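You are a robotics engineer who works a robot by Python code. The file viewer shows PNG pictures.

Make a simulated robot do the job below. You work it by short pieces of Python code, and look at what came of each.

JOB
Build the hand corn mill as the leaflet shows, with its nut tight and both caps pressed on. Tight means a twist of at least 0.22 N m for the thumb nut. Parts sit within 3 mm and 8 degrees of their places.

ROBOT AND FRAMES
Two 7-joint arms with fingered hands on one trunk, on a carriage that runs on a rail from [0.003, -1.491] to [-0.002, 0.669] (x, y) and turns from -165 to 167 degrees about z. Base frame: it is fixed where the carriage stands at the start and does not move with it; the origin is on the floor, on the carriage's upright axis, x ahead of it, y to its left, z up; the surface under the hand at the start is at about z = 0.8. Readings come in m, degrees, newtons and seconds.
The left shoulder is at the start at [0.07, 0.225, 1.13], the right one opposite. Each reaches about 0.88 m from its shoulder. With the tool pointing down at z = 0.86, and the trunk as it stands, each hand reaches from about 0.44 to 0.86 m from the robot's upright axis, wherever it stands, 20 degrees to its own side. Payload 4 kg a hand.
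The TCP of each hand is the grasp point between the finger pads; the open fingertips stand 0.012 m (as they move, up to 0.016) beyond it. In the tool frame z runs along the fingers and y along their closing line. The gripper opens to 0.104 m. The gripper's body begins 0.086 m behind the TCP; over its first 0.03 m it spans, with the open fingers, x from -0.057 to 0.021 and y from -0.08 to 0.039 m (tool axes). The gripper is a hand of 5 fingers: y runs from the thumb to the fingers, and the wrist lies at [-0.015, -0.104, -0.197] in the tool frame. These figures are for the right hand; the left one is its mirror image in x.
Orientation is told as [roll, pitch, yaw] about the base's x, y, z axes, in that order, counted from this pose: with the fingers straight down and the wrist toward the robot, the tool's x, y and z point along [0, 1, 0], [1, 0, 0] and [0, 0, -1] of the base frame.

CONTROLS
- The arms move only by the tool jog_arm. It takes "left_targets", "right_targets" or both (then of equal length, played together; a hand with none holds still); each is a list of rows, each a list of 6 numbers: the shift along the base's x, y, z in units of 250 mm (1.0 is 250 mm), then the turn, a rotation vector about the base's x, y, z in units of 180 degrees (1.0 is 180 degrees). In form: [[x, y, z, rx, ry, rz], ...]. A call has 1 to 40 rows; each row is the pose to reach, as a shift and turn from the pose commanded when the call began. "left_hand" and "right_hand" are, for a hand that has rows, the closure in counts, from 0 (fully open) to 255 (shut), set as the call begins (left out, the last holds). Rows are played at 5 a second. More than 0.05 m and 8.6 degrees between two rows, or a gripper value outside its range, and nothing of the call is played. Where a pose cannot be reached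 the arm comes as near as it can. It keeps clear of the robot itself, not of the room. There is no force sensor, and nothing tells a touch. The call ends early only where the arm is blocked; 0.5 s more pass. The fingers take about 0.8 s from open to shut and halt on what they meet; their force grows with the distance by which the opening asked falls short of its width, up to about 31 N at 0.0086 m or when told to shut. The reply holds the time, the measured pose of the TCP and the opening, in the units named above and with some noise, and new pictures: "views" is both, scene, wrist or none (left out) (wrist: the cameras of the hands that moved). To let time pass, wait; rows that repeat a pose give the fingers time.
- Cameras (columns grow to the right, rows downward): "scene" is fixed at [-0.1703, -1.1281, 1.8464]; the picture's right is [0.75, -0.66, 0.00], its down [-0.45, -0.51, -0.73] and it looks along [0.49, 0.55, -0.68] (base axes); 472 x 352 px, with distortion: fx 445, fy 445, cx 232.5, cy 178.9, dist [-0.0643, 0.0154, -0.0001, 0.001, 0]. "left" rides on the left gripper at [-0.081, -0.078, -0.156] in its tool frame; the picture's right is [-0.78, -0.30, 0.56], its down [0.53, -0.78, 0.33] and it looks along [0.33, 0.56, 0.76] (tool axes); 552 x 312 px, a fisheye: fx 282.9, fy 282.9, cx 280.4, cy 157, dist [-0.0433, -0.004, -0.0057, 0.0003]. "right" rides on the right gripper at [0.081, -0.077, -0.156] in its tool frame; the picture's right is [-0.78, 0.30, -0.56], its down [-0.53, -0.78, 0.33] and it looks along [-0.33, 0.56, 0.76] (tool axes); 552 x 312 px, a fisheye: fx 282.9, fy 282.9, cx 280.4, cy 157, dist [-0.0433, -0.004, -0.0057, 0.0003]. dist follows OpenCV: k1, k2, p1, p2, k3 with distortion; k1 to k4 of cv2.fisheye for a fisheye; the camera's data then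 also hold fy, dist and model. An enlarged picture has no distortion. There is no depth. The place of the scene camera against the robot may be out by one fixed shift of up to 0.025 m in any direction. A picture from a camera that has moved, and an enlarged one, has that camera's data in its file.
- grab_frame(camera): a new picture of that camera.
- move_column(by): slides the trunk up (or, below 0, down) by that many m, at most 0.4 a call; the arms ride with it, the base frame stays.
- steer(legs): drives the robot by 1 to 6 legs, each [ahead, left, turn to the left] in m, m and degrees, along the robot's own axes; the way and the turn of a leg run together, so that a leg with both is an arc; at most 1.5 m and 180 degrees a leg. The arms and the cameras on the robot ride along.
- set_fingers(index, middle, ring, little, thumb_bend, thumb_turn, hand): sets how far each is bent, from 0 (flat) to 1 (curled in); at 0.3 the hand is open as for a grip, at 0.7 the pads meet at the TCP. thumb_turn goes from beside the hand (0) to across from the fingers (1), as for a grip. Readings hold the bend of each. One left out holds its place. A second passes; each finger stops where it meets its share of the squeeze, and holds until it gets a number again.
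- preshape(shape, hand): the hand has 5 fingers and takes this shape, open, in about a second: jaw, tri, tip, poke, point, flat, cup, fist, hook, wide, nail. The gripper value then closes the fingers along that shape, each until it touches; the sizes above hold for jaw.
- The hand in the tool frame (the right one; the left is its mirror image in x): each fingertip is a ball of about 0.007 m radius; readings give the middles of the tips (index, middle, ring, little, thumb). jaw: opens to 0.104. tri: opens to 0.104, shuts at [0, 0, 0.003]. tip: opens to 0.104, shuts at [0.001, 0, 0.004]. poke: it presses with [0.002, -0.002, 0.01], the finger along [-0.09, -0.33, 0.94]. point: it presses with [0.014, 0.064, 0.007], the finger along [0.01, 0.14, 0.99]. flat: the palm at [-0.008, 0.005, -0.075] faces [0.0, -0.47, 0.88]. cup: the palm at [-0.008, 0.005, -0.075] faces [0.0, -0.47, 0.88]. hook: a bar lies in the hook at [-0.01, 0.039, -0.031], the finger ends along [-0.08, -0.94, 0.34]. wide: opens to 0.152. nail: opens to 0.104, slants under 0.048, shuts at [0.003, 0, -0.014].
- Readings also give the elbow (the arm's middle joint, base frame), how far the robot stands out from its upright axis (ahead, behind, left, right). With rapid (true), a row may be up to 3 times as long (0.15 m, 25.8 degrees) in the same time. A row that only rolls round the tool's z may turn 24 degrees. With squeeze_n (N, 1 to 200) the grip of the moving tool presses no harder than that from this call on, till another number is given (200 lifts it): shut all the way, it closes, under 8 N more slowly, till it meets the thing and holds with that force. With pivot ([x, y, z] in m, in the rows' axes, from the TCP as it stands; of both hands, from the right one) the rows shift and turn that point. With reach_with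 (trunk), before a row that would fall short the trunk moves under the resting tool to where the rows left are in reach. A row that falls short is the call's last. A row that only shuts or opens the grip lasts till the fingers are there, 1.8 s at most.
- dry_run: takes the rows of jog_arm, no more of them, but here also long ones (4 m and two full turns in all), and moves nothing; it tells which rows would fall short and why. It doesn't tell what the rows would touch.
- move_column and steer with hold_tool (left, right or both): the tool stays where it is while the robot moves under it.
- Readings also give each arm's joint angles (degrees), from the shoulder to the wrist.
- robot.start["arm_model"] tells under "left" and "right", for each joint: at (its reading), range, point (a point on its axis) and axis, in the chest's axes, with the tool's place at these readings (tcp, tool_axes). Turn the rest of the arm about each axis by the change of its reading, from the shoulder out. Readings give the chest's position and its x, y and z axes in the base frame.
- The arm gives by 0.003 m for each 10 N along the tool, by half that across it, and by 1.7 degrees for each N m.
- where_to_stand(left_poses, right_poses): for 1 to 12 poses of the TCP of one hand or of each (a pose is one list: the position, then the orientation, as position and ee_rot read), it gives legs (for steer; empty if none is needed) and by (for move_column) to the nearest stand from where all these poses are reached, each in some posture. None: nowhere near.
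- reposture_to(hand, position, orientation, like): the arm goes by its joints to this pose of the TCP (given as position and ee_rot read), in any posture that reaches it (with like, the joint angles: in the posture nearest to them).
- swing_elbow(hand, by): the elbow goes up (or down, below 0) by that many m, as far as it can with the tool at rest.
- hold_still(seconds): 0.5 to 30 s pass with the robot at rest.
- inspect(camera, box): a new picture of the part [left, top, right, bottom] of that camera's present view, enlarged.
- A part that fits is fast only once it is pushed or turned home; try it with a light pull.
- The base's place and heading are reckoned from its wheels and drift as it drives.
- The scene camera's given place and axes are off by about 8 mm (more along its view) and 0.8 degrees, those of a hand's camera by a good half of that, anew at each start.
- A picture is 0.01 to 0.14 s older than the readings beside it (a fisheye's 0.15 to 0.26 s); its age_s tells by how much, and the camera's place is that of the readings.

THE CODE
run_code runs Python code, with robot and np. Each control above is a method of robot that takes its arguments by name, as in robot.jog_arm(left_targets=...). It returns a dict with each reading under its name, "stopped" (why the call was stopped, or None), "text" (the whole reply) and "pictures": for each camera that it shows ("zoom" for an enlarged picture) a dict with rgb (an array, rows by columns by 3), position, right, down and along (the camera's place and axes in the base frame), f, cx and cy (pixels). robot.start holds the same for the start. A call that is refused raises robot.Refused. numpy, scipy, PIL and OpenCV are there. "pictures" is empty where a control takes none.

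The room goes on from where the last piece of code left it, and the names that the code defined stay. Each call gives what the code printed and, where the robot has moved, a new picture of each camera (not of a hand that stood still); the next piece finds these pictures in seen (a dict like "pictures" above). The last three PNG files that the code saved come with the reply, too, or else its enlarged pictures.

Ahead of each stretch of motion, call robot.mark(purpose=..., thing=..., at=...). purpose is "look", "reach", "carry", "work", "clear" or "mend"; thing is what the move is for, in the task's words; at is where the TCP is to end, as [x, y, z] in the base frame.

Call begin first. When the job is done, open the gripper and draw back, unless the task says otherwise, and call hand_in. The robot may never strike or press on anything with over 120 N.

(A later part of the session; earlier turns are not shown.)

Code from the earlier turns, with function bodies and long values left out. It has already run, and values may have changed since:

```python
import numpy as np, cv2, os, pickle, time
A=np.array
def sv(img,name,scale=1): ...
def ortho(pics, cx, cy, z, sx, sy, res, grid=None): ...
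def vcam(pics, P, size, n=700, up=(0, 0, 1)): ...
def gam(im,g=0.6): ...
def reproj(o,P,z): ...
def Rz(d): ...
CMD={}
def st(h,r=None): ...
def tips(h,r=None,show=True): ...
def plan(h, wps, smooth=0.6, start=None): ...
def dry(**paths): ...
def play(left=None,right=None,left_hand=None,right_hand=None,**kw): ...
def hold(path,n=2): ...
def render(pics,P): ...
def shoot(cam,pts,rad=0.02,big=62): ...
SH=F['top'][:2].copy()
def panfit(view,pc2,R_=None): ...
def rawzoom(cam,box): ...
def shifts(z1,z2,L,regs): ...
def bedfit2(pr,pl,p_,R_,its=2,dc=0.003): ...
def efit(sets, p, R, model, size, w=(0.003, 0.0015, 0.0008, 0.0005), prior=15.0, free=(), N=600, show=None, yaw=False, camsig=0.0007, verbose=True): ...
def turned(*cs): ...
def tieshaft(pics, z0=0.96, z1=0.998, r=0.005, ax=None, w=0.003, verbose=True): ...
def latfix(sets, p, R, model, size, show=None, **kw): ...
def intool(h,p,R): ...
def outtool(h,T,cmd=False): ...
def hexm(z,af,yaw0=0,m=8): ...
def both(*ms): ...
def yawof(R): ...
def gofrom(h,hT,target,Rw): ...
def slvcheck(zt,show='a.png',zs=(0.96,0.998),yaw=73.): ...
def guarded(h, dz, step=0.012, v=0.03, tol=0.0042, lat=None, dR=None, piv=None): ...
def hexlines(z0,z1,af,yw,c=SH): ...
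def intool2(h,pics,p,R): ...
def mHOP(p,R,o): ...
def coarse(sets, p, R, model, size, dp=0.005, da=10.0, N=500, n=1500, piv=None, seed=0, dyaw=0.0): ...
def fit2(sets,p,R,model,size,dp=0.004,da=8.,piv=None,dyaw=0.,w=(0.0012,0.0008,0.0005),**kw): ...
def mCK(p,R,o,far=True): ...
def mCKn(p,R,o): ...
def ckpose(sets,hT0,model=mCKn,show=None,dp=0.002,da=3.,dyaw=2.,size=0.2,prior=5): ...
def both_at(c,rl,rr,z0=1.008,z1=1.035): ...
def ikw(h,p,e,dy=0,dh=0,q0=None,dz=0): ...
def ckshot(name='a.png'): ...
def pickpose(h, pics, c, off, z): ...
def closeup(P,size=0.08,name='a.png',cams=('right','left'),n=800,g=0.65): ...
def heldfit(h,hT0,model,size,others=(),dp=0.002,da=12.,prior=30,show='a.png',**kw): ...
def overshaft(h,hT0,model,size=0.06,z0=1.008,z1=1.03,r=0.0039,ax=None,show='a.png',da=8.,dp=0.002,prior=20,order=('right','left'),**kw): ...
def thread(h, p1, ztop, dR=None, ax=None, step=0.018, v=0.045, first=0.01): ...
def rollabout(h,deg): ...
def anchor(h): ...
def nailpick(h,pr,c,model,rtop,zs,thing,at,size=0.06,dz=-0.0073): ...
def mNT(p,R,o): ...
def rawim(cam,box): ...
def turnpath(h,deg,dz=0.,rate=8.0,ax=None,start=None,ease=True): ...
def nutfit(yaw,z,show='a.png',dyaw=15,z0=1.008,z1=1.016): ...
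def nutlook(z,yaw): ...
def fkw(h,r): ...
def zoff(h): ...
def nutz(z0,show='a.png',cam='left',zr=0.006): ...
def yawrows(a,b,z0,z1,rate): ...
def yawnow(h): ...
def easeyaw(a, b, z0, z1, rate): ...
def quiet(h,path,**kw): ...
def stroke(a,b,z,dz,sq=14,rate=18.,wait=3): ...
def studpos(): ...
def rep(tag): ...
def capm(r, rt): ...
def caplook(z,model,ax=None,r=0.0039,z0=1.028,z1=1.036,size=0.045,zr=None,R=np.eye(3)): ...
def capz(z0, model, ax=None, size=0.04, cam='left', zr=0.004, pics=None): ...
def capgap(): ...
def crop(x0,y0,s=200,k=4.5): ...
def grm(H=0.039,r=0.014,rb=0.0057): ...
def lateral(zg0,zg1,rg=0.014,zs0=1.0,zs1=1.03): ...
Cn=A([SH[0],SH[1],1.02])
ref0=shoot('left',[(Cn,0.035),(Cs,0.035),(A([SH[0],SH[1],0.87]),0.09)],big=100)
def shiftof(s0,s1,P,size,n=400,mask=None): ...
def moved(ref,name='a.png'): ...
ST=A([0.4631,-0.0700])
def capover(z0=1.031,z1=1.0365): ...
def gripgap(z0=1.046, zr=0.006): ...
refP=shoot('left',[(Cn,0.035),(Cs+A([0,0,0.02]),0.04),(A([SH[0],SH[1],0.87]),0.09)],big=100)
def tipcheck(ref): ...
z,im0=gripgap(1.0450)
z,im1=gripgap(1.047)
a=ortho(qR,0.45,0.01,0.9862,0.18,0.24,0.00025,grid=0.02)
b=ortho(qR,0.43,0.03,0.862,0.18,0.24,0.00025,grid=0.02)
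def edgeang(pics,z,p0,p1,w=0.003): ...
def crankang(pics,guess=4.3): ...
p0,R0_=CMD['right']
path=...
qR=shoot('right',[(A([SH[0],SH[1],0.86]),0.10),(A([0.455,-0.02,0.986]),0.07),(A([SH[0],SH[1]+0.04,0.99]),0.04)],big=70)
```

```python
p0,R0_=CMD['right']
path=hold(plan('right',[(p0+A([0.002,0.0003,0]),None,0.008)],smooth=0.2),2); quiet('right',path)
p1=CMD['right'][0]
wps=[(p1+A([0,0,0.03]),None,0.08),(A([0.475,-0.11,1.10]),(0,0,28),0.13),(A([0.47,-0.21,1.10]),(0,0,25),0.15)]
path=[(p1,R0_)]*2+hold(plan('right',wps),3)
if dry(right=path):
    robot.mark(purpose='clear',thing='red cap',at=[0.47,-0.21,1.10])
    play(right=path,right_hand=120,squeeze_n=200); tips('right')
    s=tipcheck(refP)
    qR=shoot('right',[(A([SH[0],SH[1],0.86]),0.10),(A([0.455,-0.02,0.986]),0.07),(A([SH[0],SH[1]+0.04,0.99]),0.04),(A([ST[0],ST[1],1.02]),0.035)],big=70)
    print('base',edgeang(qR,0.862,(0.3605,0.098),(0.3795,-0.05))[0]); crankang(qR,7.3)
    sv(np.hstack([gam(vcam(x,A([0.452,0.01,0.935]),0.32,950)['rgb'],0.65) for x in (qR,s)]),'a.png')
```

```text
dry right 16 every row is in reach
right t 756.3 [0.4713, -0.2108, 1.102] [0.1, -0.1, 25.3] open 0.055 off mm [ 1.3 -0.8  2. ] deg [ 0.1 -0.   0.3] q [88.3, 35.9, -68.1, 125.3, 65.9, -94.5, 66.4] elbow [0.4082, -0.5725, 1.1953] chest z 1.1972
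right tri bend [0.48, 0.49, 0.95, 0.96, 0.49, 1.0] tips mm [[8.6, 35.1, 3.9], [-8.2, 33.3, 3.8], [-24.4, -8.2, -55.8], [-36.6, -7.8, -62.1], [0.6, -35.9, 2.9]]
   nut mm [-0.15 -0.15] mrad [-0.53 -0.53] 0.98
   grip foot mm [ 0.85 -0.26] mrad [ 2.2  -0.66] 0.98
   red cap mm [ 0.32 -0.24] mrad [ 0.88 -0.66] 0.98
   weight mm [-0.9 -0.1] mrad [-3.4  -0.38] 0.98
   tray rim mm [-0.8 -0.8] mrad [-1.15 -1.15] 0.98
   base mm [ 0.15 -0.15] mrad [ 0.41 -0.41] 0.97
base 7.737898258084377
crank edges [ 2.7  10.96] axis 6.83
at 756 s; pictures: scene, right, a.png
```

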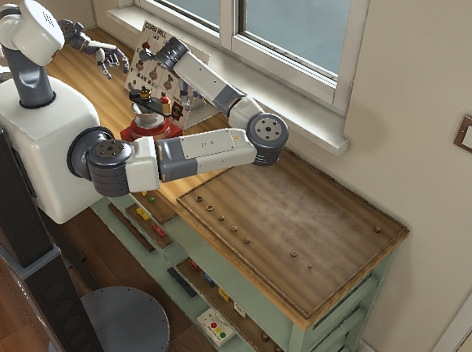

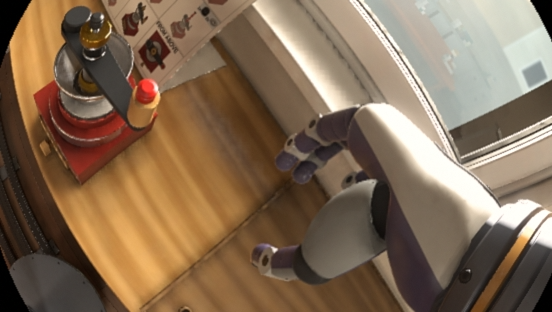

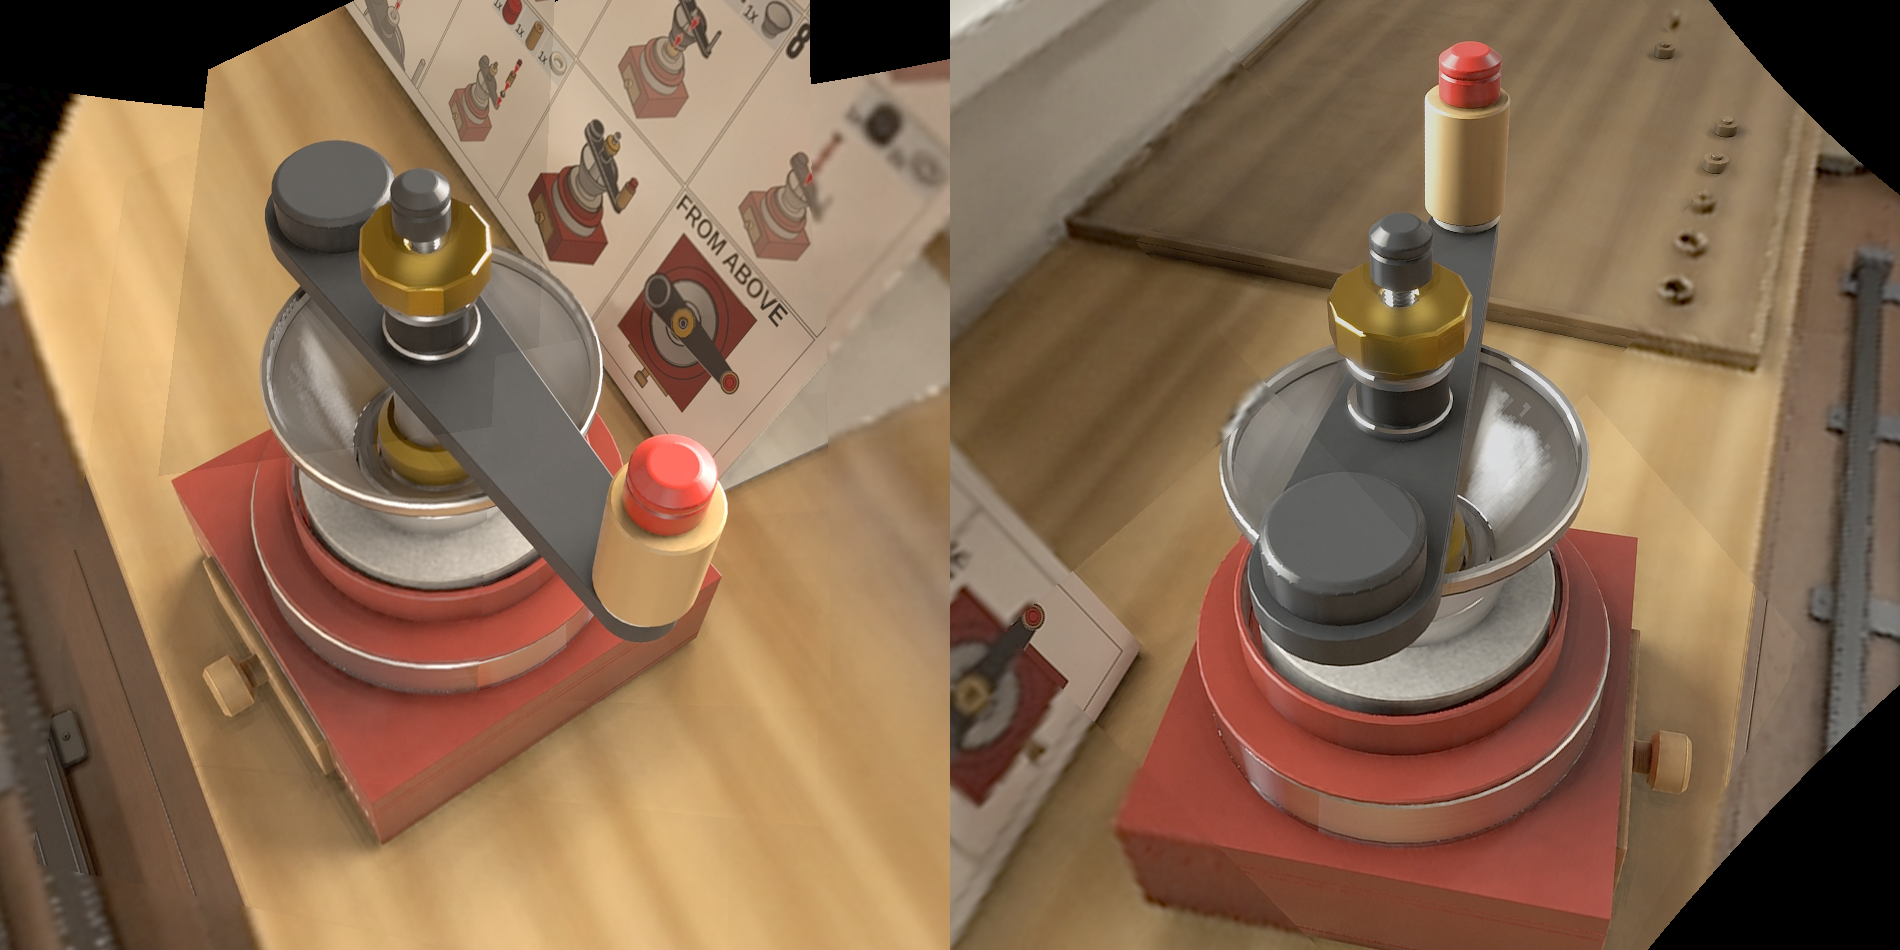

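```python
ST=A([0.4628,-0.0701])
c=A([SH[0],SH[1],1.0248]); ims=[]
for nm,s in (('before',ref0),('now',shoot('left',[(Cn,0.035)],big=100))):
    p,R=fit2([s],c,Rz(-11.5),mNT,0.06,dp=0.002,da=0.05,dyaw=4,prior=3,yaw=True,verbose=False); print(nm,'nut yaw',round(float(np.degrees(np.arctan2(R[1,0],R[0,0]))),2),p.round(4))
    ims.append(gam(vcam(s,reproj(s[0]['position'],p,1.0248)-A([0,0,0.005]),0.07,640)['rgb'],0.65))
z1,i1=capgap(); z2,i2=gripgap(1.045)
sv(np.vstack([np.hstack(ims),np.hstack([cv2.resize(i1,(640,640)),cv2.resize(i2,(640,640))])]),'a.png')
sS=shoot('scene',[(A([0.56,-0.58,0.81]),0.27),(A([SH[0],SH[1],0.9]),0.2)],big=45)
sv(gam(ortho(sS,0.56,-0.40,0.81,0.46,1.0,0.00055),0.8),'b.png')
qD=shoot('right',[(A([0.372,0.025,0.83]),0.06)],big=70)
sv(np.hstack([gam(vcam(qD,A([0.372,0.025,0.83]),0.16,800)['rgb'],0.6),gam(vcam(sS,A([SH[0],SH[1],0.91]),0.36,800)['rgb'],0.7)]),'c.png')
```

```text
coarse [0.4522 0.0329 1.0232] [-0.001 -0.     1.   ] score 0.452
before nut yaw -12.84 [0.4519 0.0335 1.0236]
coarse [0.451  0.0339 1.0235] [ 0.001 -0.     1.   ] score 0.444
now nut yaw -10.38 [0.4508 0.0344 1.0239]
coarse [0.4514 0.0332 1.0229] [0. 0. 1.] score 0.444
cap top 1.0467 side 0.5 score 0.42
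coarse [ 0.4636 -0.0675  1.0314] [-0.  0.  1.] score 0.738
cap top 1.0451 side 0.5 score 0.54
cap top over grip top mm 16.15
at 756 s; pictures: a.png, b.png, c.png
```

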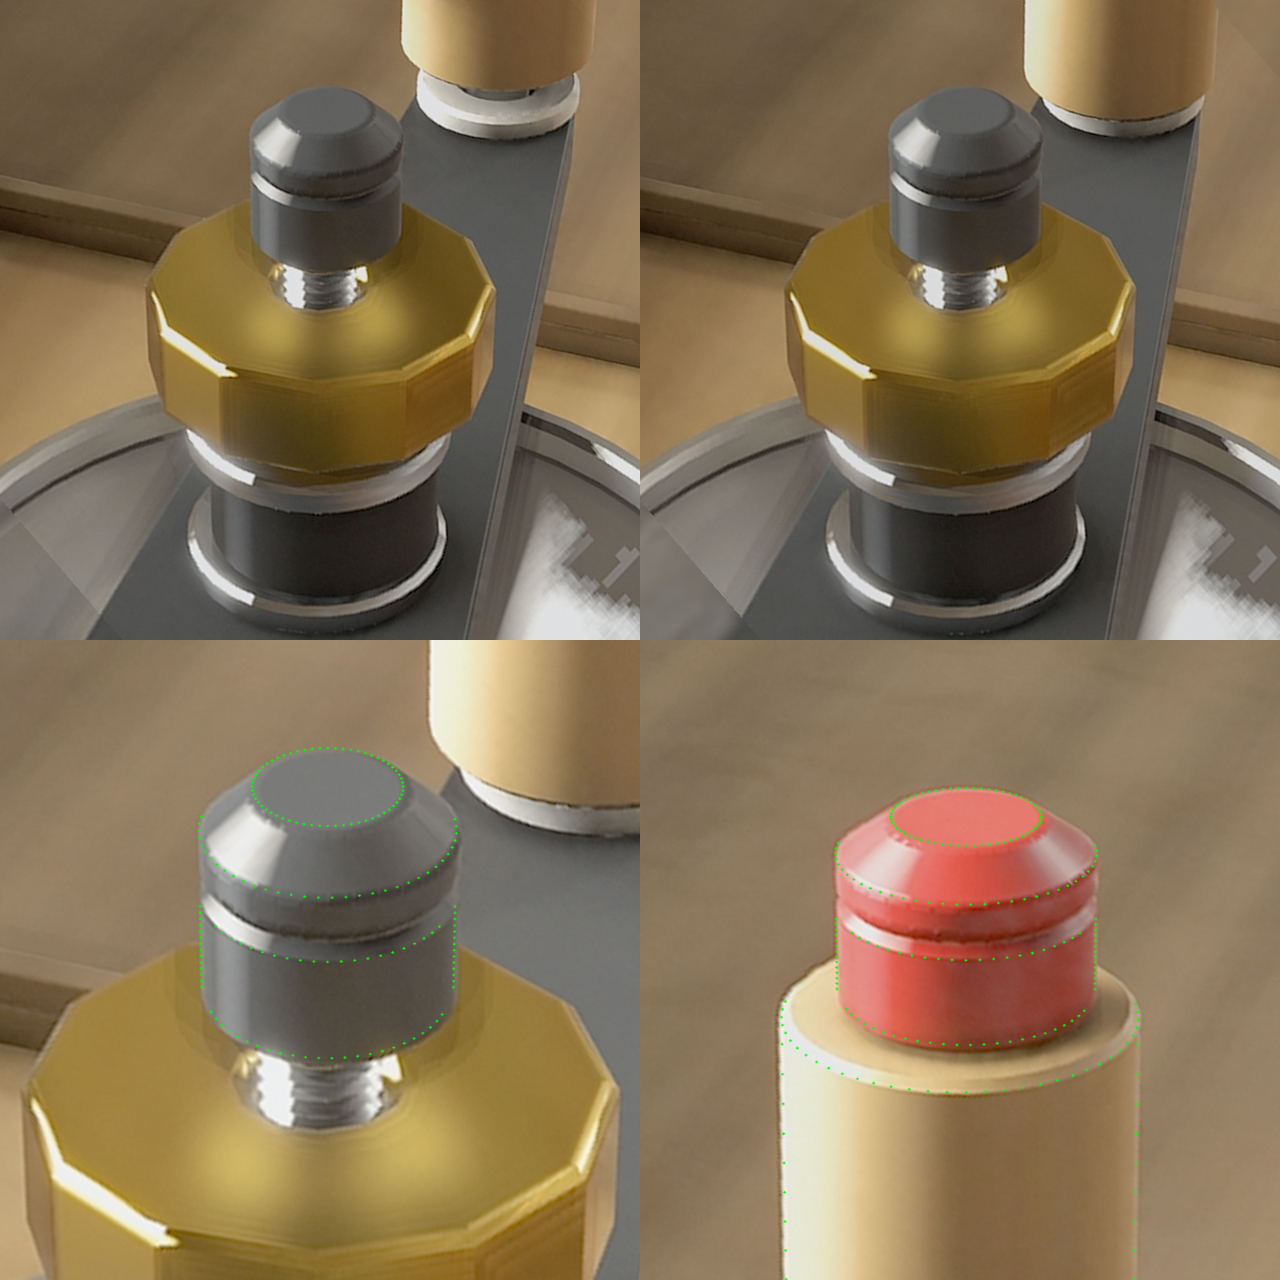

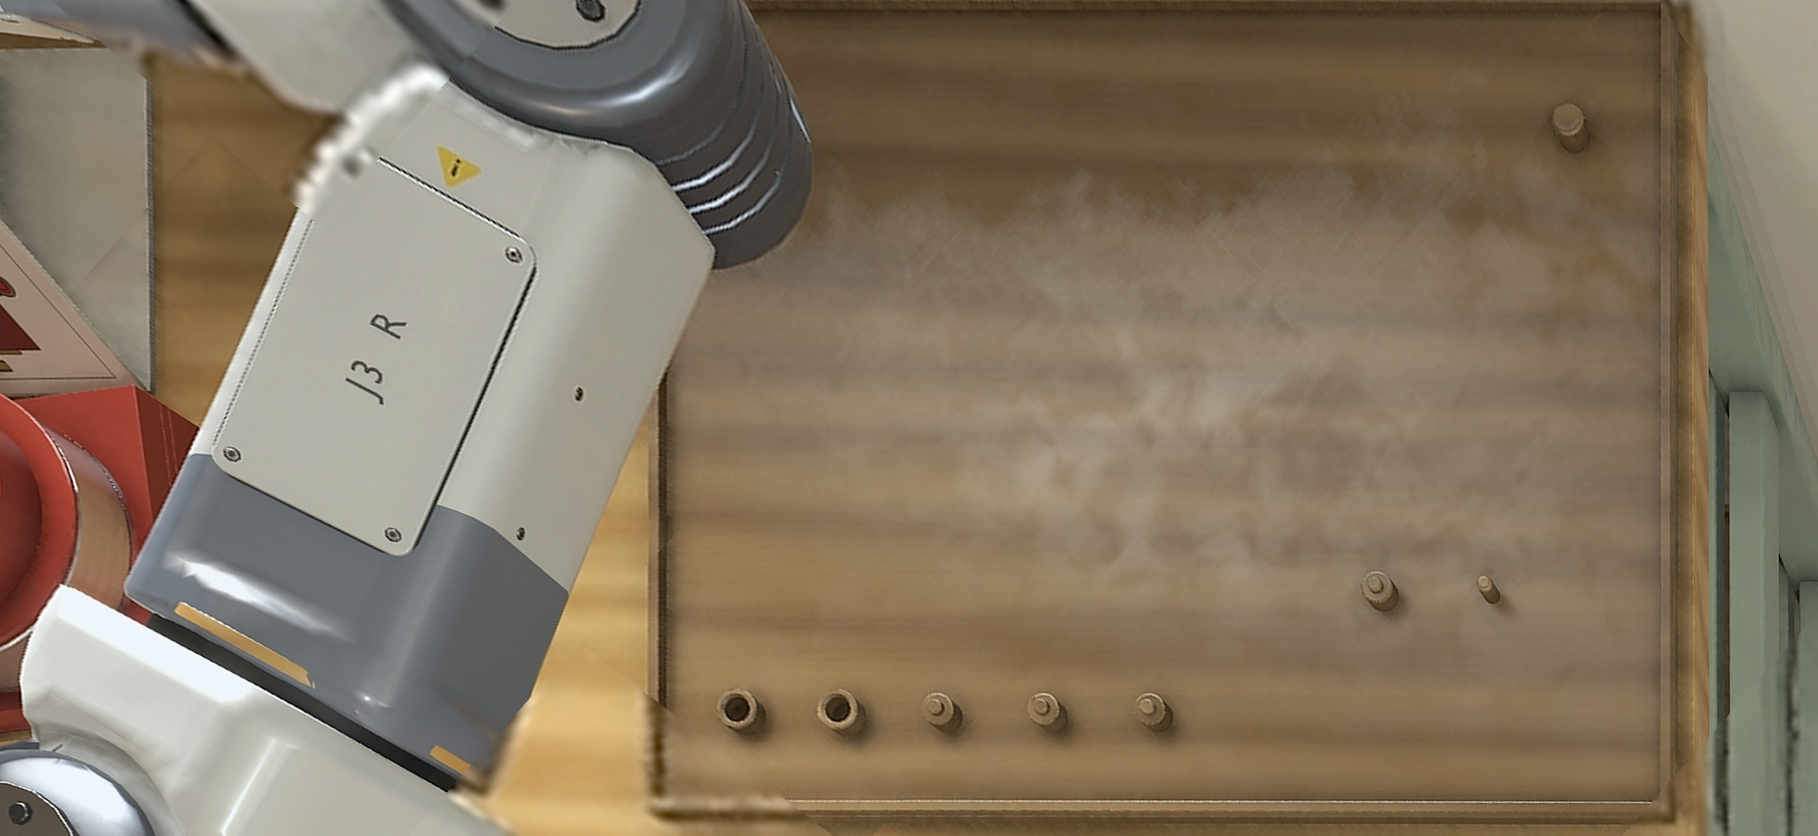

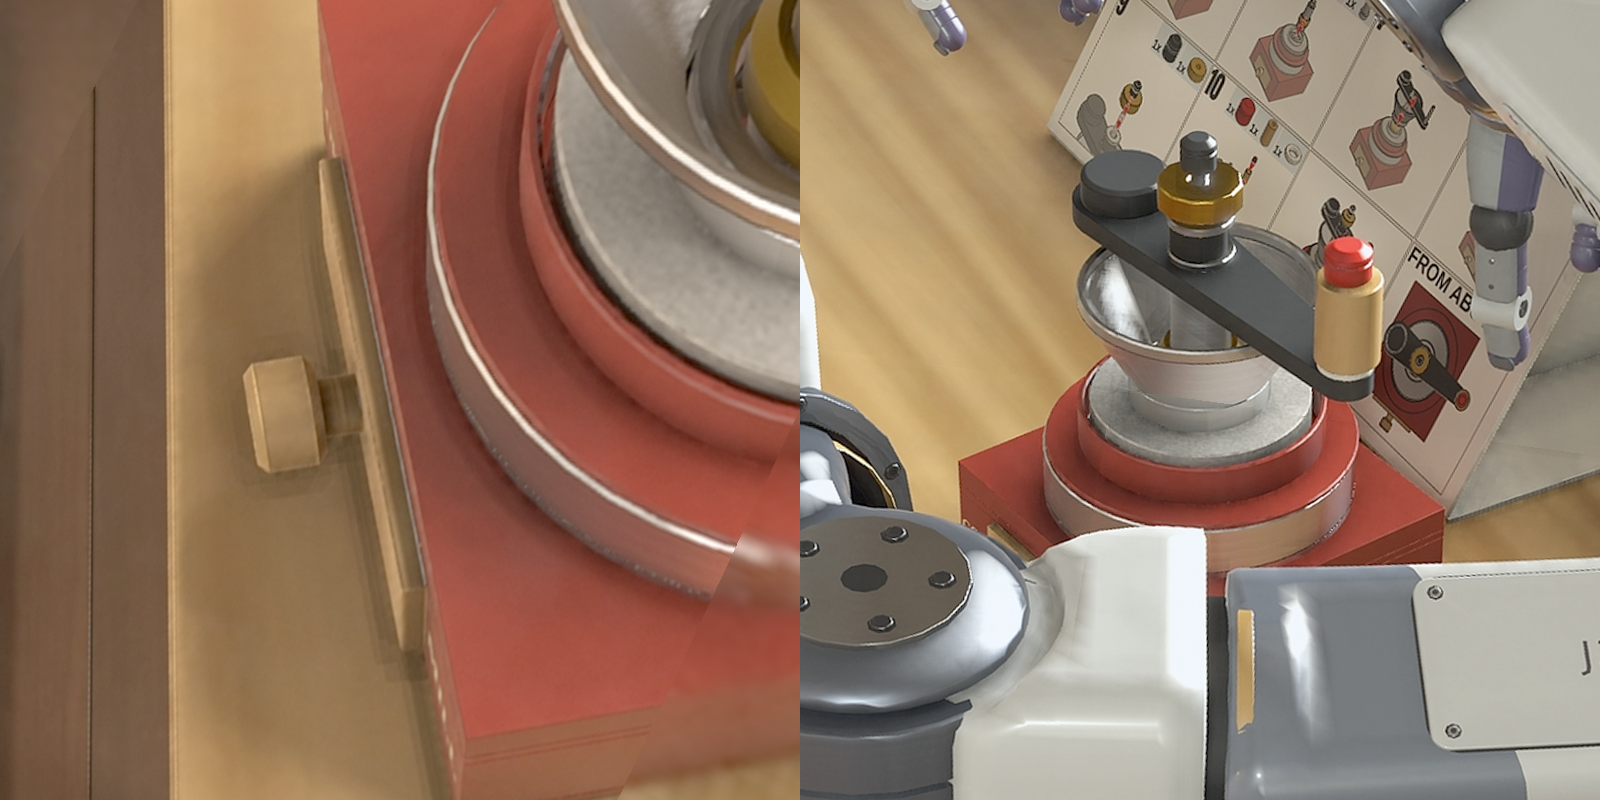

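Request:
hand_in()

```text
Handed in.
```

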